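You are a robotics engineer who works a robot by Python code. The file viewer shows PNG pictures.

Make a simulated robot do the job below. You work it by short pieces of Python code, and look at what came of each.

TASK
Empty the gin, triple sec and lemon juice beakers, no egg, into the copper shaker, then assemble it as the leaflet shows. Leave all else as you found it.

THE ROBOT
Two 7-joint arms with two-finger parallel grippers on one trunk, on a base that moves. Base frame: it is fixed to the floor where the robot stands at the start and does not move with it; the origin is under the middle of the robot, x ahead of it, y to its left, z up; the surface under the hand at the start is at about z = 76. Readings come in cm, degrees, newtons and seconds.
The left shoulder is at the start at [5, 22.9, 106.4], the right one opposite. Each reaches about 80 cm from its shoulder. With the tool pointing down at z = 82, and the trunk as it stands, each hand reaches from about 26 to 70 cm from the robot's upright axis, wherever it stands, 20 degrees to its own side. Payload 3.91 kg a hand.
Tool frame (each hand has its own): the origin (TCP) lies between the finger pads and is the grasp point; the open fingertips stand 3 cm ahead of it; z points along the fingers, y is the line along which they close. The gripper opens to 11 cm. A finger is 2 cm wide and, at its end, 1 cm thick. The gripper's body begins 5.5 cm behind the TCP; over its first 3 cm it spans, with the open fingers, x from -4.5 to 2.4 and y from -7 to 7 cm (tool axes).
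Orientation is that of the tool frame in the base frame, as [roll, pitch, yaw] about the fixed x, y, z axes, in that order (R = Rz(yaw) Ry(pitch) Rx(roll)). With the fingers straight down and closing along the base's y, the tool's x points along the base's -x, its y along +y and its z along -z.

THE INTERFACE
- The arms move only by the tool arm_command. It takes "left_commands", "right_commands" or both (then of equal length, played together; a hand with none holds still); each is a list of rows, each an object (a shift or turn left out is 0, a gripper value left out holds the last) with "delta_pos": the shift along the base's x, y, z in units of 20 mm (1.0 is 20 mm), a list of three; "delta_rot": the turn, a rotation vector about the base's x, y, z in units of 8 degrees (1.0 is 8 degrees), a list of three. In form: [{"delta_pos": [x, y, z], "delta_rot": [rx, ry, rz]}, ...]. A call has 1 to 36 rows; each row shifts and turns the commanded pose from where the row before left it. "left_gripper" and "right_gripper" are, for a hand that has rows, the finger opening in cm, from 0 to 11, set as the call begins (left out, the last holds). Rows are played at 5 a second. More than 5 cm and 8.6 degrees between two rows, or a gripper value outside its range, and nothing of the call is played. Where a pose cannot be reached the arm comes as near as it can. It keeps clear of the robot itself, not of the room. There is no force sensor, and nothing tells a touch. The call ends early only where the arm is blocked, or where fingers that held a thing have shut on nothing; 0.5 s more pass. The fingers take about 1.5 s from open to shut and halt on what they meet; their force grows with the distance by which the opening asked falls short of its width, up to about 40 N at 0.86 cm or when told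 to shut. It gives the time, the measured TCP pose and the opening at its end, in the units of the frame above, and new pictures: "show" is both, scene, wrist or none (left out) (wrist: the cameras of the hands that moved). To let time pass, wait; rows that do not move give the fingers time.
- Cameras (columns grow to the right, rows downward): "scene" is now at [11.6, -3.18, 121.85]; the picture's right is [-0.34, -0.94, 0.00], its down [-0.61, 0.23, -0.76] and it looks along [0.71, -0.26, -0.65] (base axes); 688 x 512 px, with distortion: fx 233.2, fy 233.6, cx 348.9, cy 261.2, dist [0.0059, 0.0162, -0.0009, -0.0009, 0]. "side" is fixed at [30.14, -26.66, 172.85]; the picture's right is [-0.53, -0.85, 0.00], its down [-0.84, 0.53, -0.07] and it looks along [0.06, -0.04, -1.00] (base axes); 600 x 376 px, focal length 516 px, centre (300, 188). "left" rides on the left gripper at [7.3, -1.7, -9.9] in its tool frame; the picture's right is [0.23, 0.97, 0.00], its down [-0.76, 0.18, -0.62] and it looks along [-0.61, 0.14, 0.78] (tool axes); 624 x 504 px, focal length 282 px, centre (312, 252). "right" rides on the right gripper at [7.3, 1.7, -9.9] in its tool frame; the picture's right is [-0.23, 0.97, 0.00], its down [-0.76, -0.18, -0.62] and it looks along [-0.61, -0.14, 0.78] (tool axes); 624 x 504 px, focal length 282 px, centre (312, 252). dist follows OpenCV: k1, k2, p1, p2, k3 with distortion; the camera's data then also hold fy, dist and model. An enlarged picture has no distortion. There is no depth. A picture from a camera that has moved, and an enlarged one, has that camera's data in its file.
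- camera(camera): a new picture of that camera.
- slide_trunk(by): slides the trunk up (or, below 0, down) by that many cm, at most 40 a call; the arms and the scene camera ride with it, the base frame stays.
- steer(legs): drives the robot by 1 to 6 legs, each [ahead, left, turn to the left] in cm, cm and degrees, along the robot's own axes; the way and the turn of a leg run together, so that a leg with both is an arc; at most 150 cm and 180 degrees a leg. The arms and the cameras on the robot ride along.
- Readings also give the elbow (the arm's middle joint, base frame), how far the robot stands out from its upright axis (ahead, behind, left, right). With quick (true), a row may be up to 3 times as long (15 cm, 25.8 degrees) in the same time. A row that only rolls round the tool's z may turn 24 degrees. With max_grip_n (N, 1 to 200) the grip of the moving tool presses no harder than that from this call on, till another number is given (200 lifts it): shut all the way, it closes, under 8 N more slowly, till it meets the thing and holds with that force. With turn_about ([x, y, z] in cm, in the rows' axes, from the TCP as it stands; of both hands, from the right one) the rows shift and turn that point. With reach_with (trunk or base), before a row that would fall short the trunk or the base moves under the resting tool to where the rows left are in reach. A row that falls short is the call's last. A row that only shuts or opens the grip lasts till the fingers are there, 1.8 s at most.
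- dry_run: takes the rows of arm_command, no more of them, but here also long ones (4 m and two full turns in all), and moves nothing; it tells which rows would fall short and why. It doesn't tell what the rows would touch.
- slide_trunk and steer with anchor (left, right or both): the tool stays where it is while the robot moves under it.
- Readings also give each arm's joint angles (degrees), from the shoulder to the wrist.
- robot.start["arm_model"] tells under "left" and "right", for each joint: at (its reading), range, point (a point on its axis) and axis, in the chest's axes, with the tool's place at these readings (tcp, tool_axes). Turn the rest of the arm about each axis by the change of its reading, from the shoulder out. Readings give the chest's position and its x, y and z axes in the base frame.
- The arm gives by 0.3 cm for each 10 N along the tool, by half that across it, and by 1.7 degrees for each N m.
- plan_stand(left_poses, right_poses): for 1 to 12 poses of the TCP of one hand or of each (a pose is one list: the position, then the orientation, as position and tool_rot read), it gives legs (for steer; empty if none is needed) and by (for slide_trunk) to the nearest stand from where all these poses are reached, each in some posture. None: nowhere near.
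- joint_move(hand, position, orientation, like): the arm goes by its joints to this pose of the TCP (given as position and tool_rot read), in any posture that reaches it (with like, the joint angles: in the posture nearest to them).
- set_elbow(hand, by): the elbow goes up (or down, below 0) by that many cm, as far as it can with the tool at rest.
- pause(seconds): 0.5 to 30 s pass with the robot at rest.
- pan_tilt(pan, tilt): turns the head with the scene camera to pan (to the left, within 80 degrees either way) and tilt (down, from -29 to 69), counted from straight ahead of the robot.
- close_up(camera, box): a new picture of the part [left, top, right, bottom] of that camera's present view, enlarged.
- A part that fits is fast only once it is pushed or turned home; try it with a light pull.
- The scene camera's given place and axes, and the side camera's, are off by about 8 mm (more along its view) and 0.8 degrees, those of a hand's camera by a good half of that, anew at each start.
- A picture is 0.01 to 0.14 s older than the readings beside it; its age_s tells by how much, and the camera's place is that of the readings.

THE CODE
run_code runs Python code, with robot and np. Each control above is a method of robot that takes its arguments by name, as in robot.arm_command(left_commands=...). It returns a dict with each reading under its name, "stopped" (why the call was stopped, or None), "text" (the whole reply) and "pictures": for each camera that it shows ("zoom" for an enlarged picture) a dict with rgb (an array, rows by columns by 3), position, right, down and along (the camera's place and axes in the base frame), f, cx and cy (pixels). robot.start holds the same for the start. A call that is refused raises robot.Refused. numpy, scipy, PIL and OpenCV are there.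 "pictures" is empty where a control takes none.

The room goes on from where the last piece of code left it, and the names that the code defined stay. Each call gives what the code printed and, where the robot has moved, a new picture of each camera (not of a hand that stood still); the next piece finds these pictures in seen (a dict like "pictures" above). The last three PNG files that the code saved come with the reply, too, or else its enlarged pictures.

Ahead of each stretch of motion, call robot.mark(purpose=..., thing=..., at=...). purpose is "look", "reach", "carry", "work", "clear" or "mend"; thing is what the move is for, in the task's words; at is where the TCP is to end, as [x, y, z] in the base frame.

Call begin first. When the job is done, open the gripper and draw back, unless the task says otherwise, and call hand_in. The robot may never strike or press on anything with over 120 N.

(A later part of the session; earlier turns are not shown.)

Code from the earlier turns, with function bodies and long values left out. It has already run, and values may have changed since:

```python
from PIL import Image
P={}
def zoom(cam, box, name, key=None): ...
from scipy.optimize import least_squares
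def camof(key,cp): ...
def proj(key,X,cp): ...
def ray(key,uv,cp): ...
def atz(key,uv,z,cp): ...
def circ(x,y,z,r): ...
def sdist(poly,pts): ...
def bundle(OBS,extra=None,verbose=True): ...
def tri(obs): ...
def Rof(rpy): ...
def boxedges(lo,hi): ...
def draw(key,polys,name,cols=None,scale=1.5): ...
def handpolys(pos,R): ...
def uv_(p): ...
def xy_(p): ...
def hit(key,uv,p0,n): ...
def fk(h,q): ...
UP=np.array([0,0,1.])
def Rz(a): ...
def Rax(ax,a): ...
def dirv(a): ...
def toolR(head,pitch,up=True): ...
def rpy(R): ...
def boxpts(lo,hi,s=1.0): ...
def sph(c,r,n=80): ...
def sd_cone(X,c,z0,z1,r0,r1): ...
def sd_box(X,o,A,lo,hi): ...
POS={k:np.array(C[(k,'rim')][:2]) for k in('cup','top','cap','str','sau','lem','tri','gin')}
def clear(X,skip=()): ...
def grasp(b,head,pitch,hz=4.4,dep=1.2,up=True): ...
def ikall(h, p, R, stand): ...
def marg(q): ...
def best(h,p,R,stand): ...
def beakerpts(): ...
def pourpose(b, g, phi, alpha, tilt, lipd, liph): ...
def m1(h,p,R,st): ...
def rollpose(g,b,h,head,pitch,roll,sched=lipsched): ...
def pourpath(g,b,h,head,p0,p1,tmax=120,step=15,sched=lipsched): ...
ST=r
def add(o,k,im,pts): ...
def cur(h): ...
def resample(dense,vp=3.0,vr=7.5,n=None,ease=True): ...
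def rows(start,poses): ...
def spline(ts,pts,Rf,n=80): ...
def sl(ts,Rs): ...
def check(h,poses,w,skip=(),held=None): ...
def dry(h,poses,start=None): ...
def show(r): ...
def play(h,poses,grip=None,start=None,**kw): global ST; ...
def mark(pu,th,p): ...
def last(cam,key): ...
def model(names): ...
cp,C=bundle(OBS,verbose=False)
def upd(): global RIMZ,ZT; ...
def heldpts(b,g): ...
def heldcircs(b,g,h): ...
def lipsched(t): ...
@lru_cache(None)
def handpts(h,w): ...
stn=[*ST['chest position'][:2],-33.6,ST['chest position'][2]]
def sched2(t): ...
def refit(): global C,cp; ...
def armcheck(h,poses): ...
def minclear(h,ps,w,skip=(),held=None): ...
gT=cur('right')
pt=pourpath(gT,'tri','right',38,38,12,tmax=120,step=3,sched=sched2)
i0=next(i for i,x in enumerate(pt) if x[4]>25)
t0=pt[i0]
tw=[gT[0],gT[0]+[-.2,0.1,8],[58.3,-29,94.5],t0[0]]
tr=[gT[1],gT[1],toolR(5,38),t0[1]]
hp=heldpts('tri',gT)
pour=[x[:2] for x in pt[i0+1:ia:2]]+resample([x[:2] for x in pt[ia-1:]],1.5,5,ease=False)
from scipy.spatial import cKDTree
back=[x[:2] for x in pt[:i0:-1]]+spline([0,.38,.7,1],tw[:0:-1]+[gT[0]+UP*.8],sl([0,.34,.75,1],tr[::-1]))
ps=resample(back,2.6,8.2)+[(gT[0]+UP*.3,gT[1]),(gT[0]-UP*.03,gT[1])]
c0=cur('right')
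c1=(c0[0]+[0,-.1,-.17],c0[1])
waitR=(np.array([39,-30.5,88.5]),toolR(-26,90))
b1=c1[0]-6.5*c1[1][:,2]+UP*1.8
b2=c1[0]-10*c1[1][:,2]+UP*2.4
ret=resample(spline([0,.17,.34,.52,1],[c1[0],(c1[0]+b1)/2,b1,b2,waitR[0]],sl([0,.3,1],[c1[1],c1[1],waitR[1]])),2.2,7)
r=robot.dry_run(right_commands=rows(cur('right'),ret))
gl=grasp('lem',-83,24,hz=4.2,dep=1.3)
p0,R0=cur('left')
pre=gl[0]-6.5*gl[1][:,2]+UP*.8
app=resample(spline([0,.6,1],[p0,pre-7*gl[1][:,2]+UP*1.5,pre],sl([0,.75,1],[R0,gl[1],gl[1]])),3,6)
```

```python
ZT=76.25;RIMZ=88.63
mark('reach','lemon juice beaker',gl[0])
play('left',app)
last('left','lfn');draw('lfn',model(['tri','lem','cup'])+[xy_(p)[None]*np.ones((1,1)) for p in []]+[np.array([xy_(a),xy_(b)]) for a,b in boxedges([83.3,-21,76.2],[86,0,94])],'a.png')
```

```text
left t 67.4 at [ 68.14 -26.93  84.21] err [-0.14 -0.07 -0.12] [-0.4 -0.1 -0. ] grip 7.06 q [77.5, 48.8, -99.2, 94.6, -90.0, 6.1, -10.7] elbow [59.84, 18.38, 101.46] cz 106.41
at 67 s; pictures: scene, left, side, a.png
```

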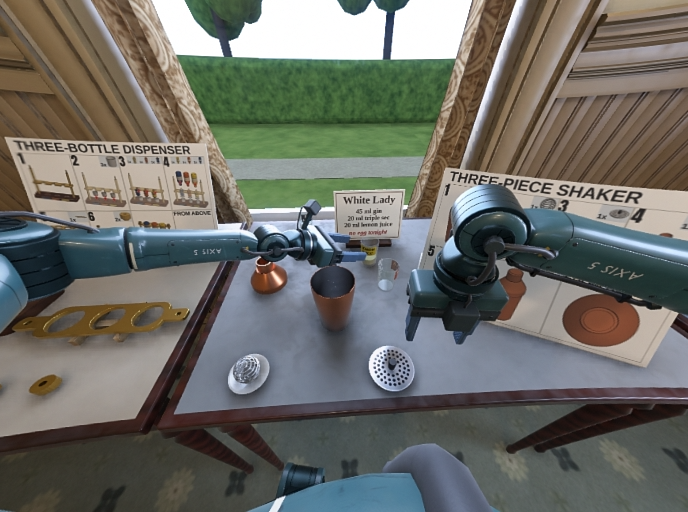

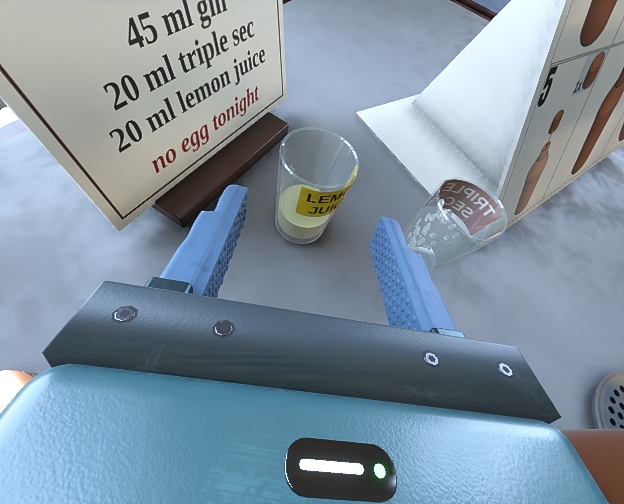

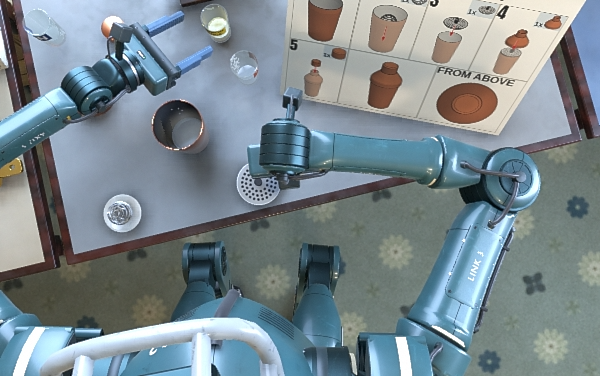

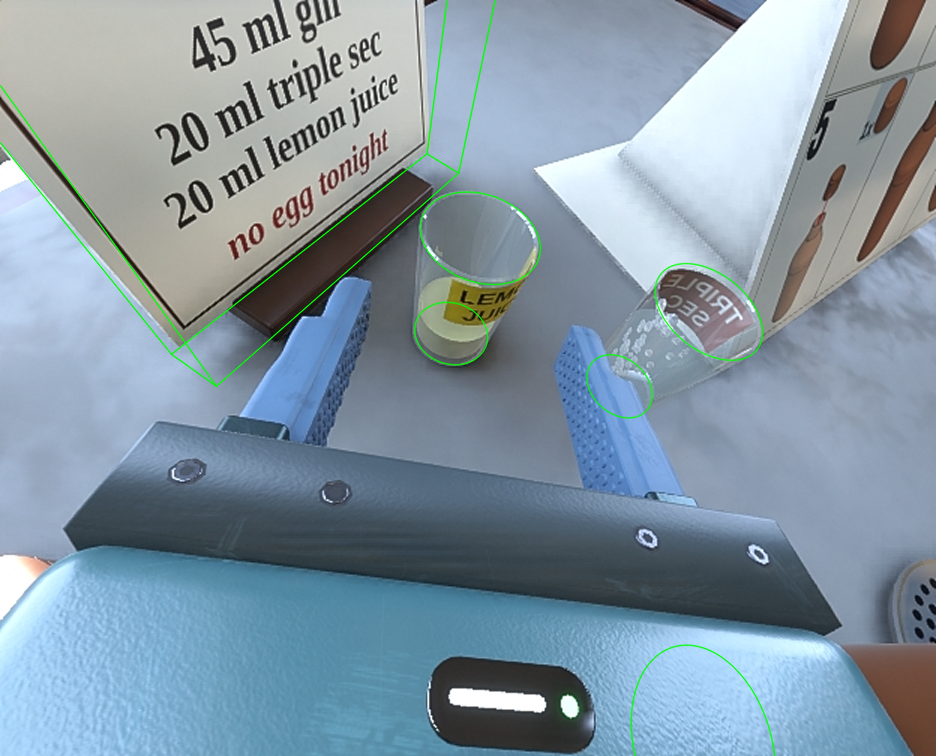

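```python
play('left',resample([app[-1],gl],1.6),start=app[-1])
play('left',[gl],grip=0,start=gl,max_grip_n=20)
assert 4.2<ST['left_grip_width']<4.9
gL=cur('left')
def sched3(t): return np.interp(t,[0,25,55,90,120],[5,3.2,1.9,1.6,0.9]),np.interp(t,[0,25,50,70,90,120],[9,7.6,5.2,3.8,3.0,2.6])
pl_=pourpath(gL,'lem','left',-92,24,18,tmax=121,step=3,sched=sched3)
i0=next(i for i,x in enumerate(pl_) if x[4]>25);l0=pl_[i0]
lw=[gL[0],gL[0]+[-.6,.8,8],[65,-26,94],l0[0]];lr=[gL[1],gL[1],toolR(-88,24),l0[1]]
ps=resample(spline([0,.33,.68,1],lw,sl([0,.25,.6,1],lr)),2.4,6)
hp=heldpts('lem',gL)
check('left',ps,4.6,('lem',),hp)
ia=next(i for i,x in enumerate(pl_) if x[4]>55)
pour=[x[:2] for x in pl_[i0+1:ia:2]]+resample([x[:2] for x in pl_[ia-1:]],1.5,4.5,ease=False)
check('left',pour,4.6,('lem',),hp)
a=armcheck('left',ps+pour)
def other(h,ps,w,held=None):
    o='right' if h=='left' else 'left';po,Ro=cur(o);T=cKDTree(po+handpts(o,round(ST[o+'_grip_width'],1))@Ro.T)
    X=handpts(h,w) if held is None else np.vstack([handpts(h,w),held])
    d=min(T.query(p+X@R.T)[0].min() for p,R in ps);print('to other hand',round(d,1));return d
other('left',ps+pour,4.6,hp)
r=robot.dry_run(left_commands=rows(cur('left'),(ps+pour)[::2]+[pour[-1]]));print(r['text'])
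if 'every row is in reach' in r['text'] and a>1.5 and minclear('left',ps[1:],4.6,('lem',),hp)>1.2:
    mark('carry','lemon juice beaker',l0[0])
    play('left',ps)
    last('left','lfn');draw('lfn',model(['cup'])+heldcircs('lem',gL,'left'),'a.png')
```

```text
left t 69.1 at [ 68.77 -32.74  80.77] err [-0.24  0.02 -0.11] [-0.4 -0.1  0.1] grip 7.06 q [70.9, 36.9, -93.8, 81.1, -83.4, 7.0, -20.8] elbow [60.03, 12.25, 97.8] cz 106.4
left t 70.7 at [ 68.8  -32.76  80.78] err [-0.21 -0.   -0.1 ] [-0.4 -0.1  0.1] grip 4.52 q [70.9, 36.9, -93.8, 81.0, -83.4, 7.0, -20.7] elbow [60.03, 12.25, 97.8] cz 106.4
14 rows; clearance 0.8tab 2.5tab 3.5sig 3.7cup 4.4cup 4.9cup 5.1cup 4.8cup 4.6cup 4.6cup 4.0cup 3.2cup 2.6cup 2.5cup
23 rows; clearance 2.3cup 1.9cup 1.7cup 1.5cup 1.4cup 1.4cup 1.4cup 1.4cup 1.4cup 1.4cup 1.4cup 1.4cup 1.5cup 1.5cup 1.6cup 1.8cup 1.9cup 2.1cup 2.2cup 2.4cup 2.6cup 2.6cup 2.6cup
forearm (np.float64(3.0999999999999996), 'cup')
to other hand 10.2
every row is in reach
left t 74.0 at [ 61.27 -18.32  94.77] err [-0.05 -0.01  0.1 ] [ 0.1  0.2 -0.1] grip 4.52 q [78.8, 69.7, -84.8, 118.5, -72.6, 23.2, -55.5] elbow [55.8, 28.51, 104.21] cz 106.43
at 74 s; pictures: scene, left, side, a.png
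```

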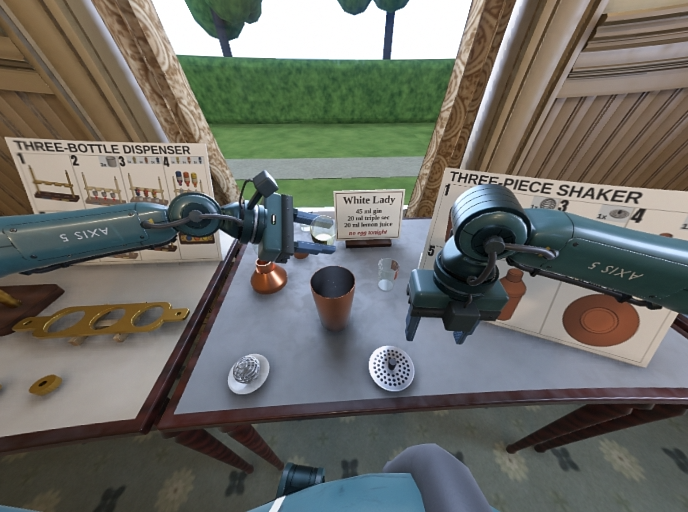

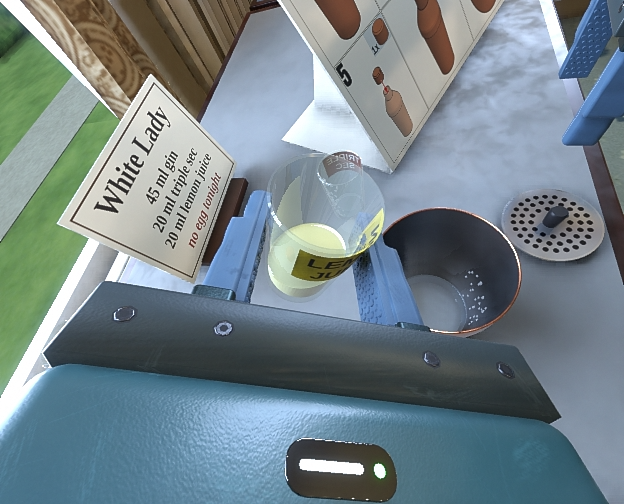

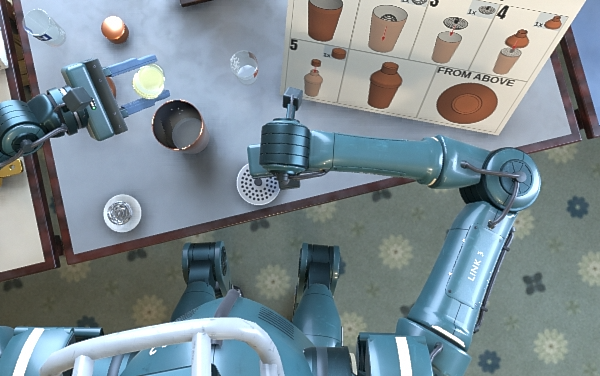

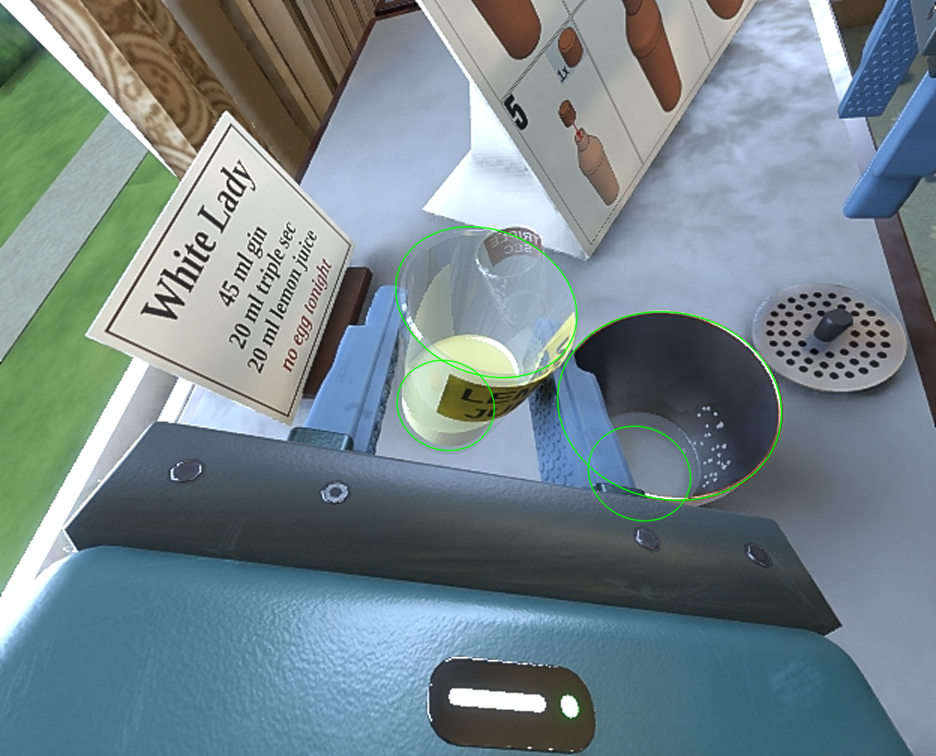

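```python
mark('work','lemon juice beaker',pour[-1][0])
play('left',pour+[pour[-1]]*6,start=l0[:2])
zoom('scene',[260,180,420,340],'a.png','scn')
zoom('left',[200,100,480,330],'b.png','lfn')
zoom('side',[110,70,250,170],'c.png','sdn')
```

```text
left t 79.8 at [ 56.57 -19.17  95.28] err [ 0.03 -0.05 -0.08] [0.2 0.1 0.2] grip 4.51 q [72.0, 70.3, -81.1, 127.9, -96.1, 15.5, -141.7] elbow [55.66, 28.84, 102.97] cz 106.45
at 80 s; pictures: scene, left, side, a.png, b.png, c.png
```

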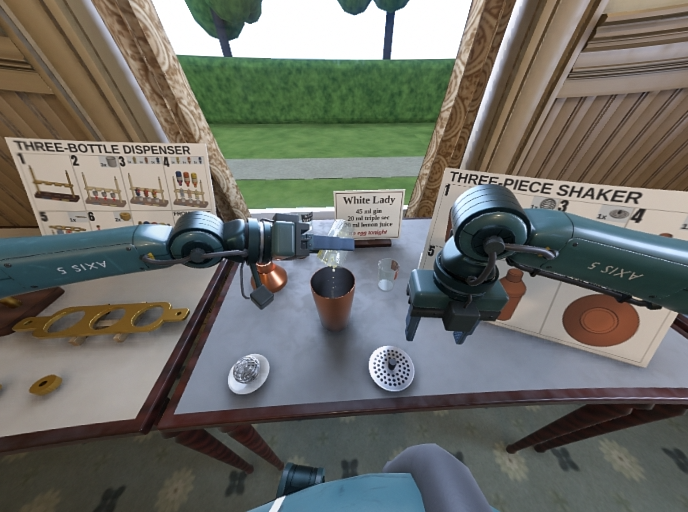

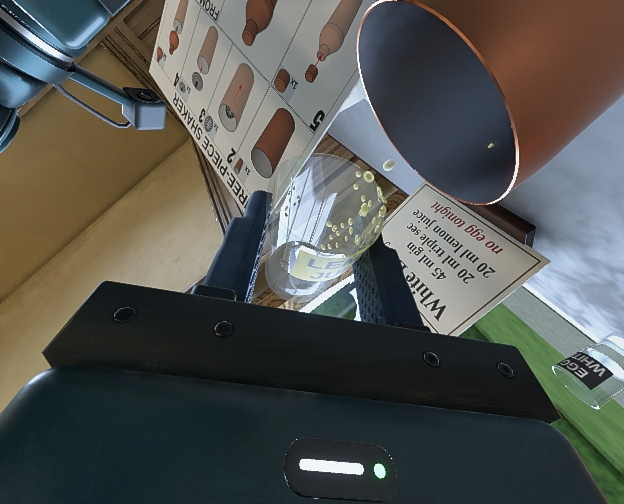

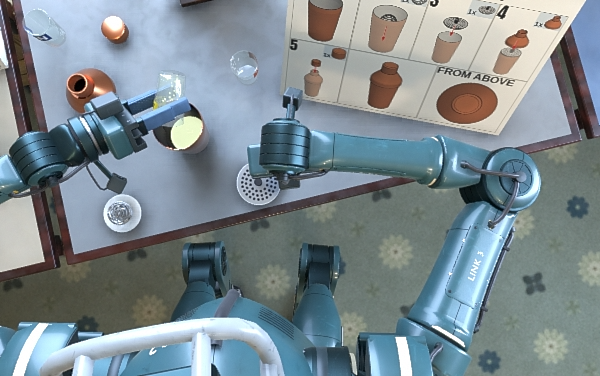

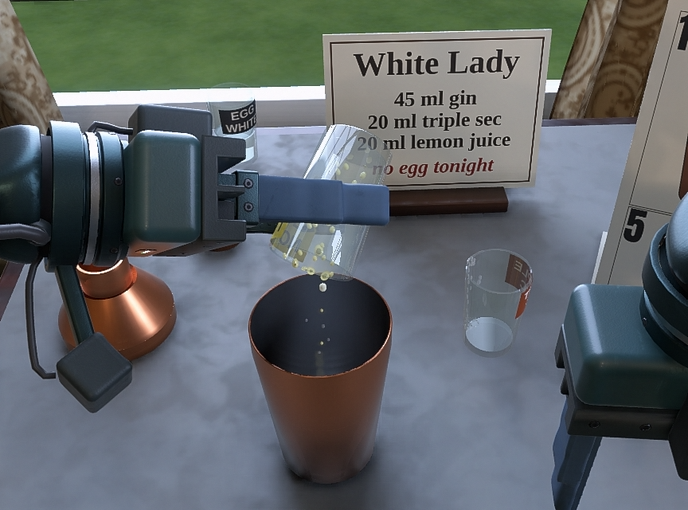

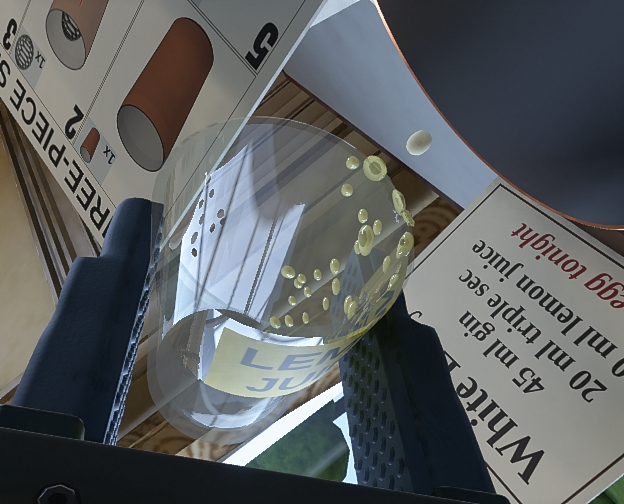

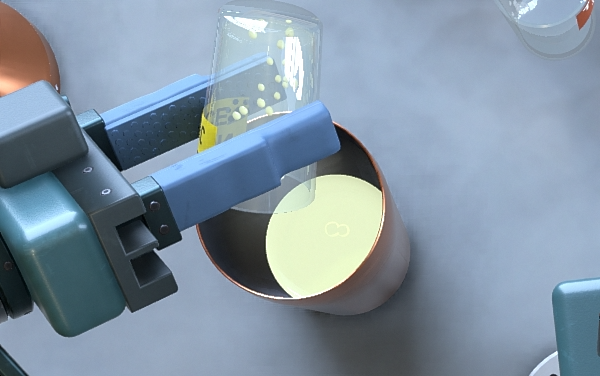

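```python
ST=robot.pause(seconds=1.5)
back=[x[:2] for x in pl_[:i0:-1]]+spline([0,.32,.67,1],lw[:0:-1]+[gl[0]+UP*.8],sl([0,.4,.75,1],[lr[3],lr[2],gl[1],gl[1]]))
ps=resample(back,2.6,8.2)+[(gl[0]+UP*.25,gl[1]),(gl[0]-UP*.1,gl[1])]
check('left',ps,4.6,('lem',),hp)
mark('carry','lemon juice beaker',gL[0])
play('left',ps,start=pour[-1])
print(gL[0])
last('left','lfn');draw('lfn',model(['lem','tri']),'a.png')
# ball: sphere from its outlines
BO={'sc_ball':[(222,240),(322,135),(423,222),(325,333)],'lf_ball':[(182,290),(295,172),(408,290),(297,405)],'sd_ball':[(212,186),(286,115),(362,186),(286,256)],'rt_ball':[(529,315),(385,206)]}
def rb(x):
    o=[]
    for k,pts in BO.items():
        for uv in pts:
            t,d=ray(k,uv,cp);v=x[:3]-t;o.append(np.linalg.norm(v-d*(v@d))-x[3])
    return o
s=least_squares(rb,[*POS['sau'],79,2.3]);BALL=s.x;print('ball',s.x.round(2),np.round(s.fun,2))
```

```text
27 rows; clearance 2.6cup 2.6cup 2.3cup 2.0cup 1.7cup 1.5cup 1.4cup 1.4cup 1.4cup 1.4cup 1.4cup 1.5cup 1.8cup 2.3cup 2.9cup 4.0cup 4.6cup 4.7cup 5.1cup 4.9cup 4.2cup 3.6sig 3.2sig 1.8tab 0.9tab 0.3tab -0.0tab
left t 87.0 at [ 69.01 -32.62  80.85] err [0.   0.14 0.07] [ 0.1  0.3 -0.1] grip 4.51 q [69.6, 37.0, -91.4, 80.7, -81.3, 8.9, -23.9] elbow [59.68, 12.48, 97.55] cz 106.39
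[ 68.8  -32.76  80.78]
ball [49.27 -0.28 78.65  2.17] [ 0.04  0.01  0.01  0.09  0.03 -0.14 -0.04 -0.03 -0.03 -0.02  0.04  0.01
  0.04 -0.02]
at 87 s; pictures: scene, left, side, a.png
```

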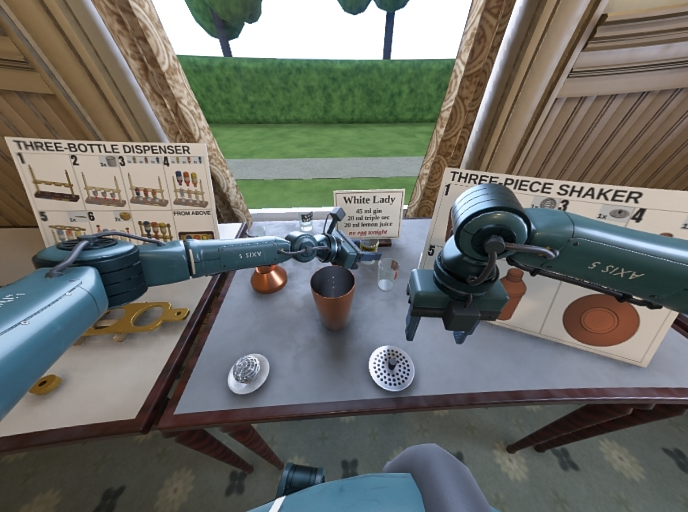

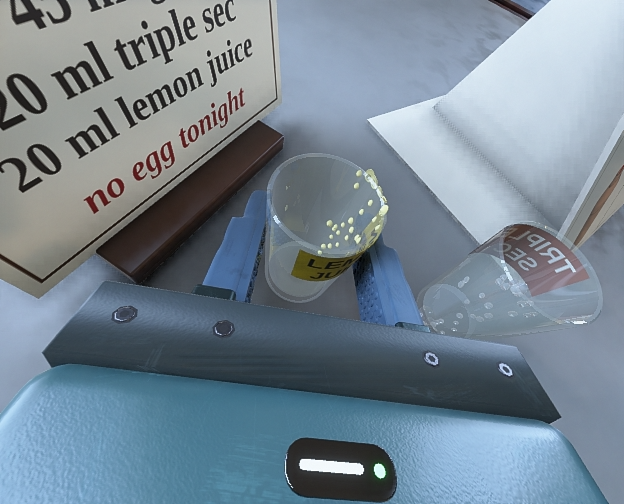

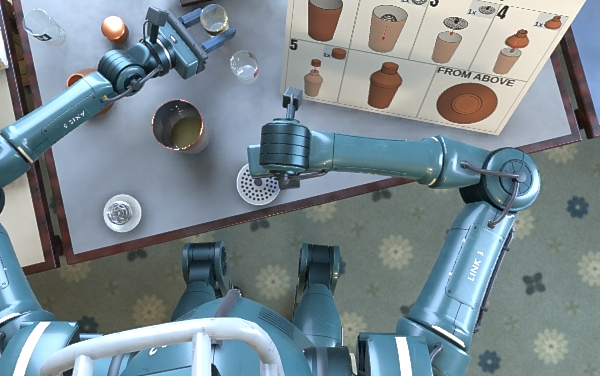

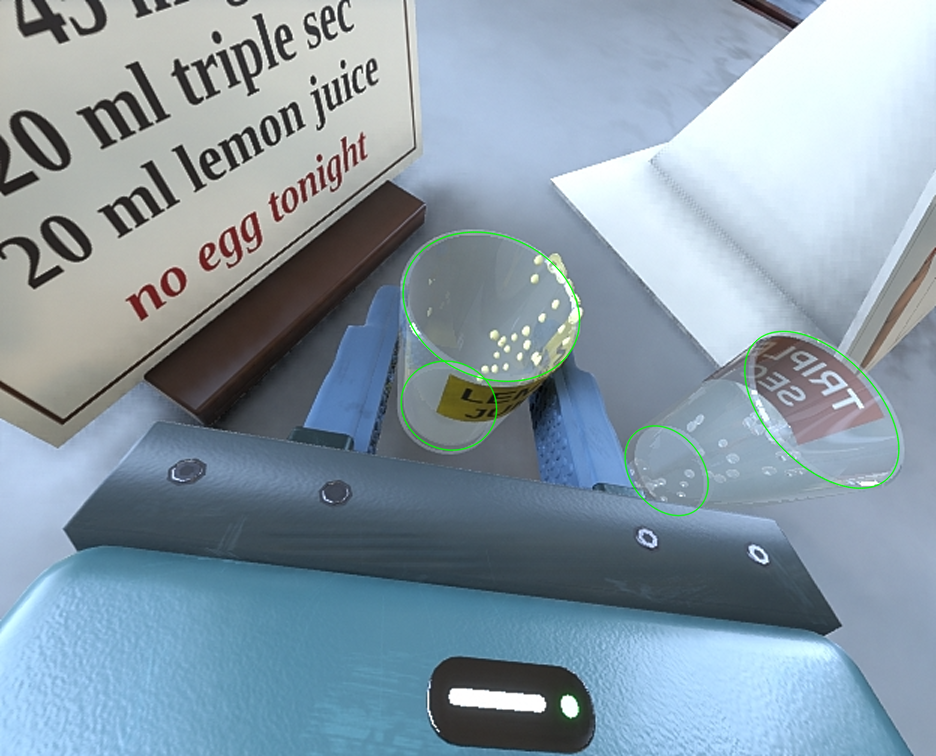

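```python
def ballpose(head,pit,dep=2.3):
    R=toolR(head,pit);return np.r_[BALL[:2],BALL[2]+.08]-dep*R[:,2],R
gb=ballpose(-38,100)
preb=gb[0]-5.5*gb[1][:,2]
c0=(gl[0]-UP*.1,gl[1]);b1=c0[0]-6*gl[1][:,2]+UP*1.5
dense=spline([0,.1,.2,.48,.78,1],[c0[0],(c0[0]+b1)/2,b1,[65,-15.5,91],[54,-3.5,90],preb],sl([0,.2,.9,1],[gl[1],gl[1],gb[1],gb[1]]),n=120)
ps=resample(dense,3.0,7.5)
check('left',ps,7.0);armcheck('left',ps+[gb]);other('left',ps,7.0)
Rv=toolR(-38,90);cupc=np.r_[POS['cup'],0]
nxt=[gb,(gb[0]+UP*5,gb[1]),(np.array([53,-9,94.]),Rv),(cupc+UP*95,Rv),(cupc+UP*87.6,Rv)]
print([m1('left',p,R,stn) for p,R in ps+nxt]);other('left',nxt,4.4)
print(robot.dry_run(left_commands=rows(cur('left'),ps+nxt))['text'])
zoom('right',[175,110,325,235],'a.png','rt4_str')
zoom('scene',[390,290,490,360],'b.png','sc4_f')
```

```text
18 rows; clearance 1.1lem 1.1lem 2.1lem 2.2cup 1.8cup 2.9cup 2.6cup 2.1cup 1.4cup 1.2cup 1.5cup 2.9cup 4.9cup 6.8sau 5.8sau 4.8sau 3.3sau 2.5sau
forearm (np.float64(3.4000000000000004), 'cup')
to other hand 18.5
[61, 56, 51, 45, 40, 35, 32, 29, 26, 22, 19, 15, 12, 10, 11, 12, 10, 9, 9, 7, 18, 34, 35]
to other hand 7.2
every row is in reach
at 87 s; pictures: scene, side, a.png, b.png
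```

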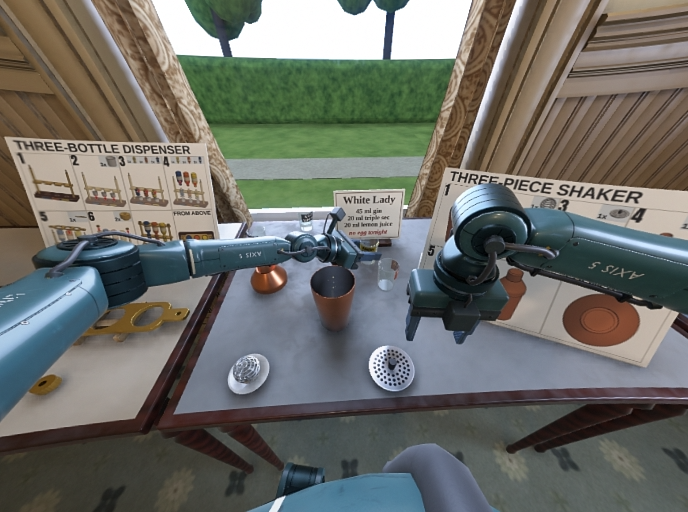

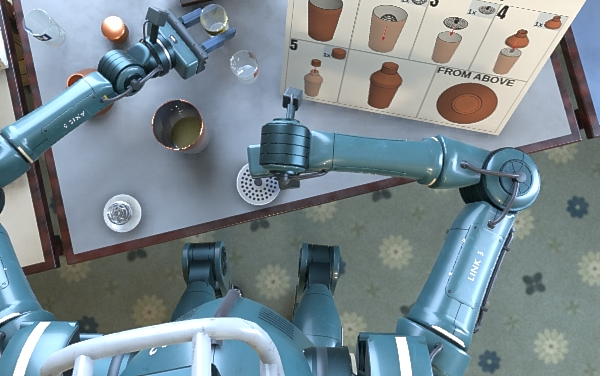

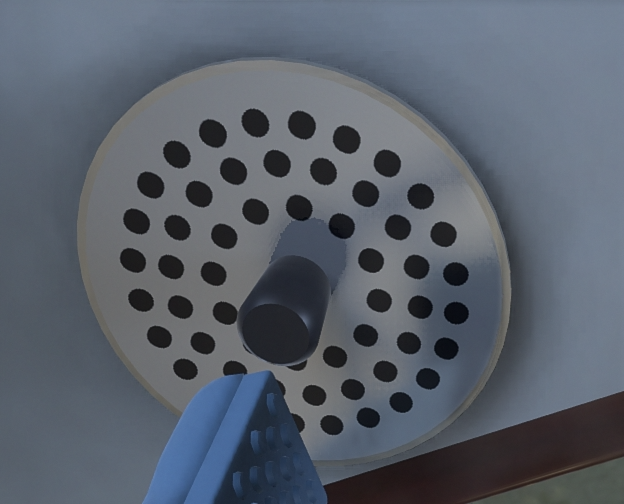

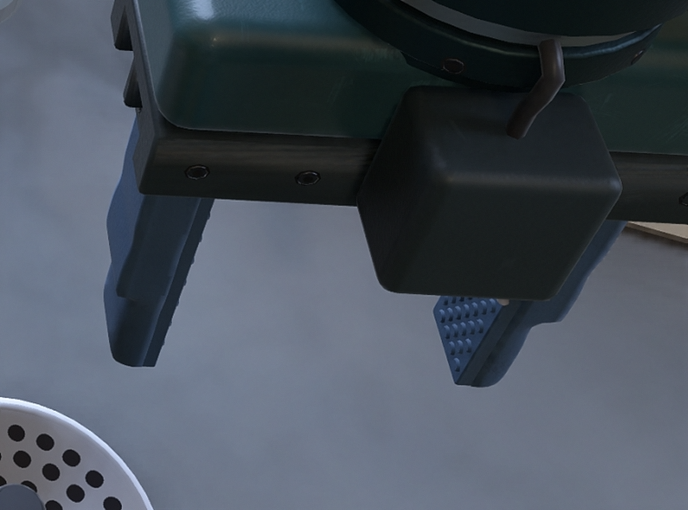

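```python
dense=spline([0,.1,.2,.48,.78,1],[c0[0],(c0[0]+b1)/2,b1,[66.3,-14.5,92.5],[54.5,-2.5,91],preb],sl([0,.2,.9,1],[gl[1],gl[1],gb[1],gb[1]]),n=120)
ps=resample(dense,3.0,7.5)
check('left',ps,7.0)
assert minclear('left',ps,7.0,('lem',))>1.6
mark('clear','lemon juice beaker',ps[2][0])
play('left',[c0],grip=7.0,start=c0)
play('left',ps[:3],start=c0)
mark('reach','whisk ball',gb[0])
play('left',ps[3:],start=ps[2])
zoom('left',[220,135,400,280],None,'lf5_ball');draw('lf5_ball',model(['sau'])+[circ(*BALL)],'a.png',scale=1)
```

```text
19 rows; clearance 1.1lem 1.1lem 2.1lem 2.2cup 2.2cup 3.4cup 3.8cup 3.9cup 3.6cup 3.3cup 3.5cup 3.8cup 4.9cup 6.5cup 7.3sau 6.3sau 5.0sau 3.3sau 2.5sau
left t 87.7 at [ 68.85 -32.63  80.67] err [-0.16  0.13 -0.11] [ 0.1  0.3 -0.1] grip 7.01 q [69.4, 37.0, -91.2, 80.6, -81.2, 8.9, -24.3] elbow [59.46, 12.18, 97.22] cz 106.39
left t 88.8 at [ 68.66 -27.67  84.23] err [ 0.24  0.27 -0.06] [ 0.1  0.2 -0.2] grip 7.01 q [76.4, 47.5, -97.1, 92.9, -86.0, 7.9, -14.9] elbow [60.11, 17.27, 100.92] cz 106.41
left t 92.4 at [50.39 -1.12 86.26] err [ 0.05 -0.01 -0.15] [-0.2  0.3 -0.1] grip 7.01 q [98.4, 65.8, -102.4, 134.4, -81.6, 88.5, 63.1] elbow [57.12, 26.52, 108.09] cz 106.47
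at 92 s; pictures: scene, left, side, a.png
```

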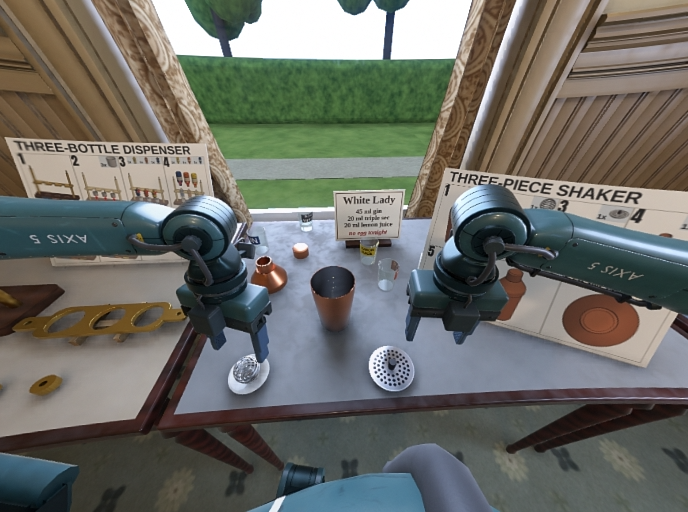

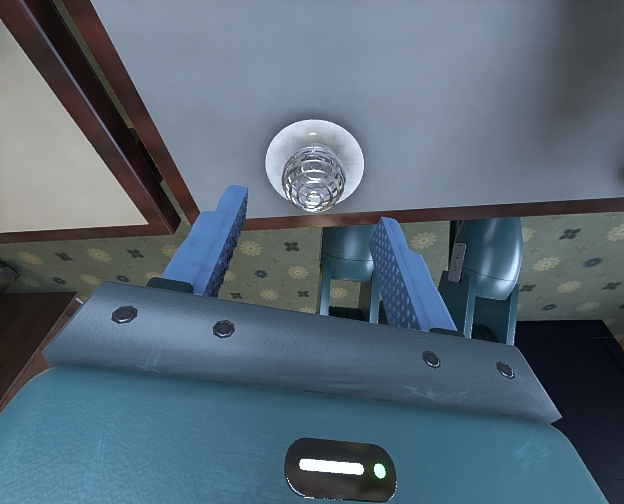

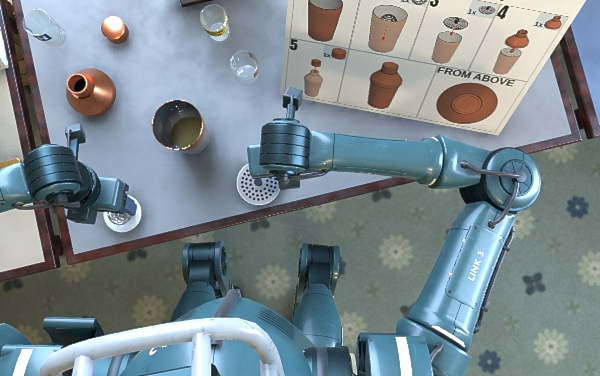

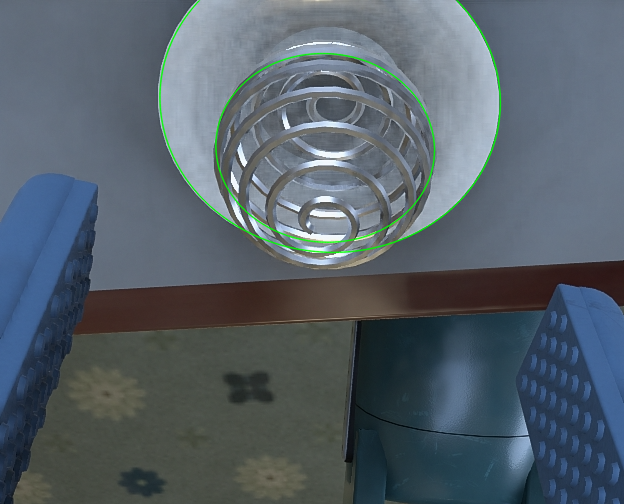

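```python
BO['lf5_ball']=[(213,160),(433,165),(320,269),(325,57)]
s=least_squares(rb,BALL);BALL=s.x;print('ball',s.x.round(2),np.round(s.fun,2))
gb=ballpose(-38,100,2.2)
play('left',resample([ps[-1],gb],1.6),start=ps[-1],grip=6.0)
play('left',[gb],grip=0,start=gb,max_grip_n=10)
zoom('left',[220,135,400,280],'a.png','lfn')
zoom('scene',[205,325,295,400],'b.png','scn')
```

```text
ball [49.2  -0.28 78.78  2.14] [ 0.05 -0.    0.04  0.14  0.05 -0.15 -0.03  0.01 -0.02  0.05  0.07 -0.02
 -0.03  0.    0.07 -0.02 -0.03 -0.19]
left t 93.9 at [49.64 -0.57 80.95] err [ 0.13 -0.06 -0.08] [-0.2  0.3 -0.1] grip 6.02 q [90.8, 65.6, -106.7, 134.7, -91.8, 82.5, 64.1] elbow [57.54, 26.32, 106.39] cz 106.47
left t 95.5 at [49.65 -0.58 80.95] err [ 0.14 -0.07 -0.08] [-0.2  0.2 -0.1] grip 4.26 q [90.8, 65.6, -106.6, 134.7, -91.8, 82.5, 64.1] elbow [57.54, 26.32, 106.39] cz 106.47
at 96 s; pictures: scene, left, side, a.png, b.png
```

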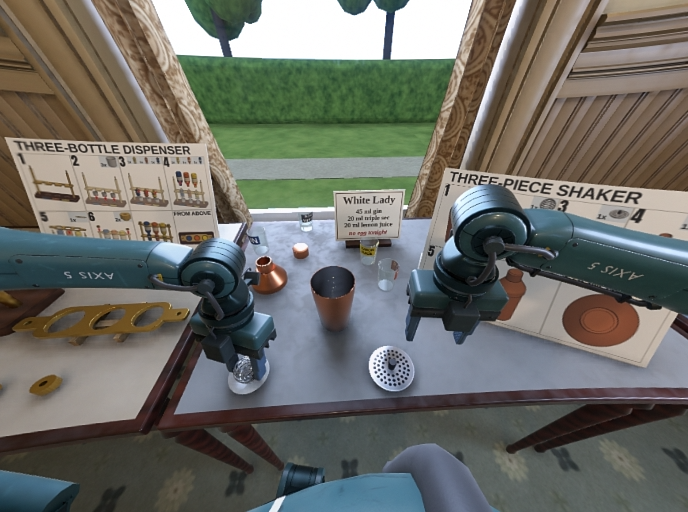

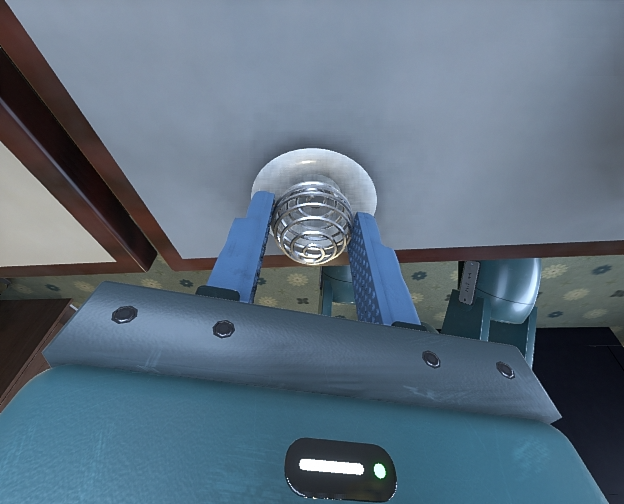

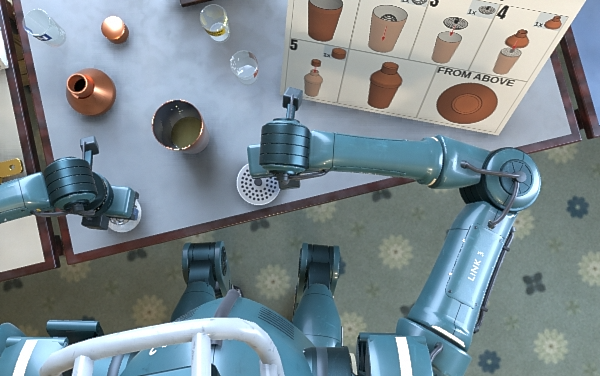

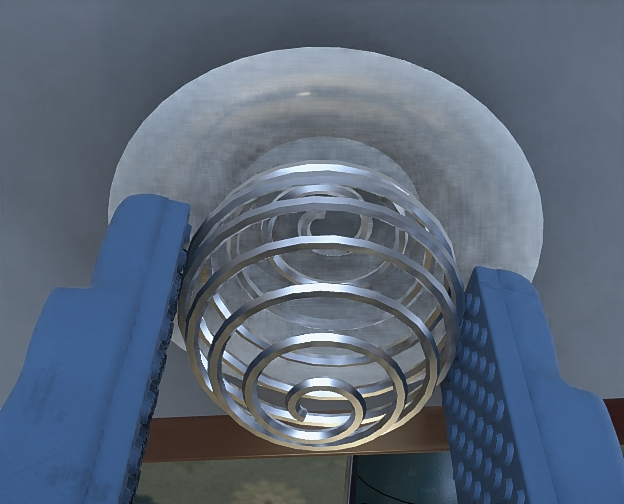

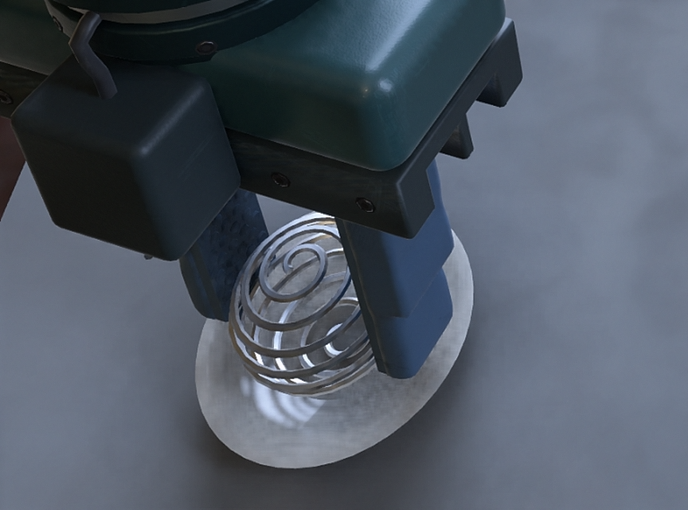

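```python
hb=sph([0,0,2.2],2.2)
ov=(cupc+UP*93.3,Rv)
dense=spline([0,.2,.55,.88,1],[gb[0],gb[0]+[.4,-.4,5],[52.3,-8,94],cupc+[-.2,1.2,95],ov[0]],sl([0,.2,.85,1],[gb[1],gb[1],Rv,Rv]))
ps=resample(dense,2.6,6)
check('left',ps,4.3,('sau',),hb);other('left',ps,4.3)
mark('carry','whisk ball',cupc+UP*87.8)
play('left',ps,start=gb)
zoom('left',[200,105,430,290],'a.png','lf6_cup')
zoom('scene',[280,225,390,310],'b.png','sc6_cup')
draw('lf6_cup',model(['cup']),'c.png',scale=1)
```

```text
13 rows; clearance 1.3tab 3.2tab 5.7tab 8.0tab 8.6cup 7.3cup 5.5cup 3.7cup 2.4cup 1.8cup 2.0cup 1.1cup 0.3cup
to other hand 7.2
left t 98.5 at [ 54.58 -18.7   93.19] err [-0.09 -0.01 -0.11] [-0.   0.3 -0.1] grip 4.26 q [103.9, 34.9, -96.1, 106.9, -78.3, 88.5, 66.7] elbow [60.29, 10.87, 112.6] cz 106.32
at 99 s; pictures: scene, left, side, a.png, b.png, c.png
```

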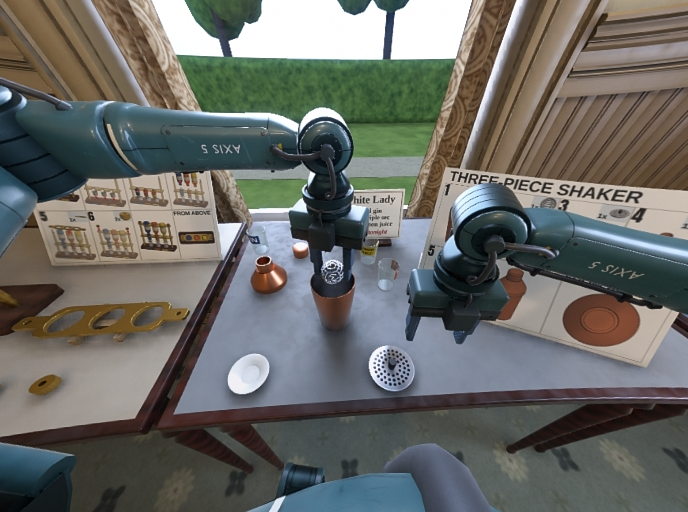

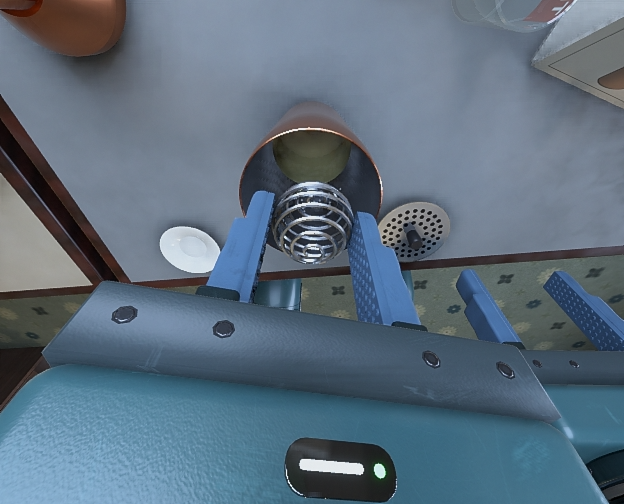

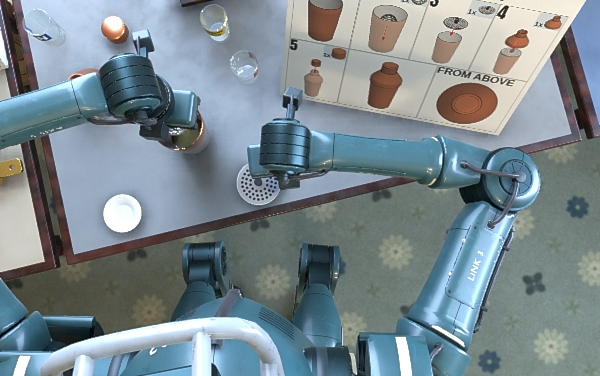

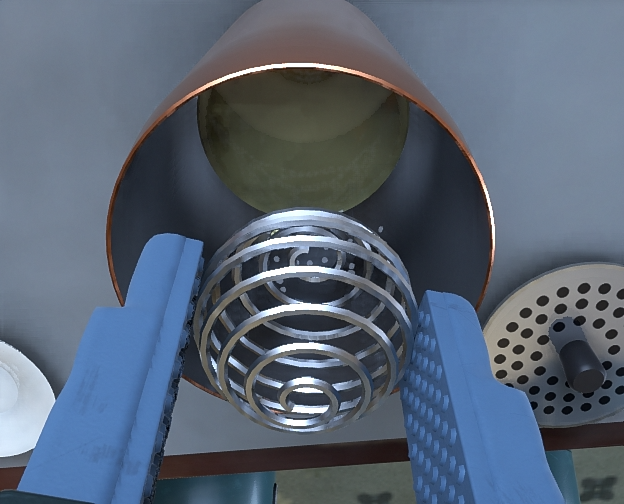

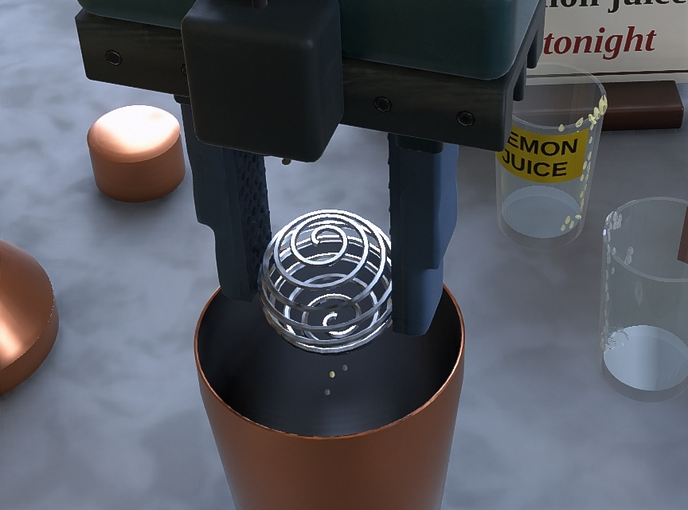

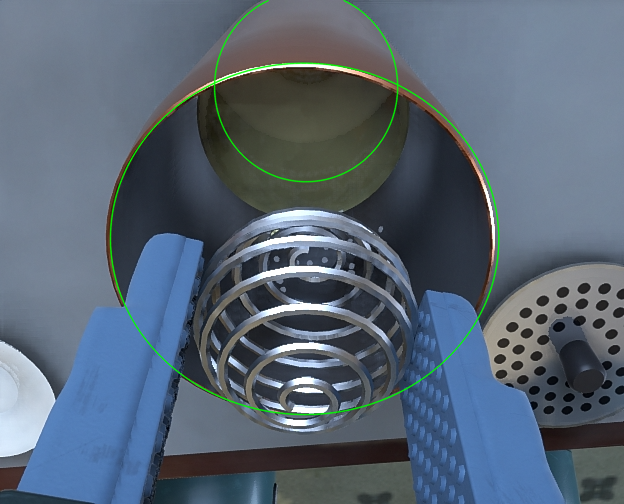

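```python
def fitc(obs,z=None,r=None,x0=None):
    def f(x):
        zz=x[2] if z is None else z;rr=x[3] if r is None else r
        return np.concatenate([sdist(proj(k,circ(x[0],x[1],zz,rr),cp),p) for k,p in obs.items()])
    s=least_squares(f,x0);x=s.x.copy()
    if z is not None:x[2]=z
    if r is not None:x[3]=r
    return x.round(2),s.fun.round(1)
o1={'lf6_cup':[(106,240),(305,62),(495,240),(165,110),(440,112),(205,392)]};o2={'sc6_cup':[(194,330),(335,438),(466,335),(219,287),(445,285)]}
x0=C[('cup','rim')]
print(fitc(o1,r=4.22,x0=x0),fitc(o2,r=4.22,x0=x0),fitc({**o1,**o2},x0=x0))
p,R=cur('left')
for uv in [(203,242),(427,291),(93,309),(524,392),(128,305),(492,385),(50,410),(545,450)]:
    print(uv,((hit('lf6_cup',uv,p+R[:,0]*1.0,R[:,0])-p)@R).round(2))
for uv in [(393,331),(251,301),(197,222),(437,269),(430,333)]:
    print(uv,((hit('sc6_cup',uv,p-R[:,0]*1.0,R[:,0])-p)@R).round(2))
print(fitc({'lf6_cup':[(197,115),(409,120),(240,195),(370,196)]},r=3.28,x0=[*POS['cup'],79,3.3]))
```

```text
(array([ 54.74, -18.64,  88.63,   4.22]), array([-0.3, -0.9, -1.2,  0.2,  1.7,  0.6])) (array([ 54.61, -18.66,  88.59,   4.22]), array([ 0.8, -0.7,  0.9, -0.7, -0.7])) (array([ 54.68, -18.64,  88.52,   4.24]), array([ 0.7, -0.9, -1.8,  0.9,  1.2,  1.3, -1. , -1. ,  1.8, -2. , -0. ]))
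(203, 242) [ 1.   -2.27  2.94]
(427, 291) [1.   2.23 2.89]
(93, 309) [ 1.   -3.69 -0.06]
(524, 392) [1.   3.61 0.01]
(128, 305) [ 1.   -3.2   0.26]
(492, 385) [1.   3.03 0.03]
(50, 410) [ 1.   -3.69 -2.61]
(545, 450) [ 1.    3.61 -1.48]
(393, 331) [-1.    2.33  2.82]
(251, 301) [-1.   -2.13  2.78]
(197, 222) [-1.   -3.55 -0.06]
(437, 269) [-1.    3.66 -0.05]
(430, 333) [-1.    3.46  2.59]
(array([ 54.91, -18.75,  79.6 ,   3.28]), array([ 0.6, -0.6, -1. ,  1.1]))
at 99 s; pictures: none, as the robot has not moved
```

```python
cupc=np.array([54.72,-18.64,0])
dn=(cupc+UP*88.8,Rv)
play('left',resample([ov,dn],1.3),start=ov)
mark('clear','whisk ball',cupc+UP*94)
play('left',[dn,dn],grip=4.9,start=dn)
upp=(cupc+UP*93.5,Rv)
play('left',resample([dn,upp],2.0),start=dn)
zoom('left',[200,105,430,290],'a.png','lfn');draw('lfn',model(['cup']),'a.png',scale=1)
```

```text
left t 100.0 at [ 54.76 -18.71  88.79] err [ 0.04 -0.07 -0.01] [-0.1  0.2 -0.1] grip 4.26 q [99.5, 35.2, -98.8, 107.9, -83.4, 84.4, 67.3] elbow [60.56, 10.74, 110.43] cz 106.32
left t 100.8 at [ 54.76 -18.71  88.79] err [ 0.04 -0.07 -0.01] [-0.1  0.2 -0.1] grip 4.86 q [99.5, 35.2, -98.7, 107.9, -83.4, 84.4, 67.3] elbow [60.56, 10.74, 110.43] cz 106.32
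left t 102.1 at [ 54.69 -18.77  93.46] err [-0.03 -0.13 -0.04] [-0.1  0.2 -0.1] grip 4.86 q [104.7, 35.1, -96.5, 106.9, -77.8, 88.3, 66.5] elbow [60.51, 10.92, 113.06] cz 106.36
at 102 s; pictures: scene, left, side, a.png
```

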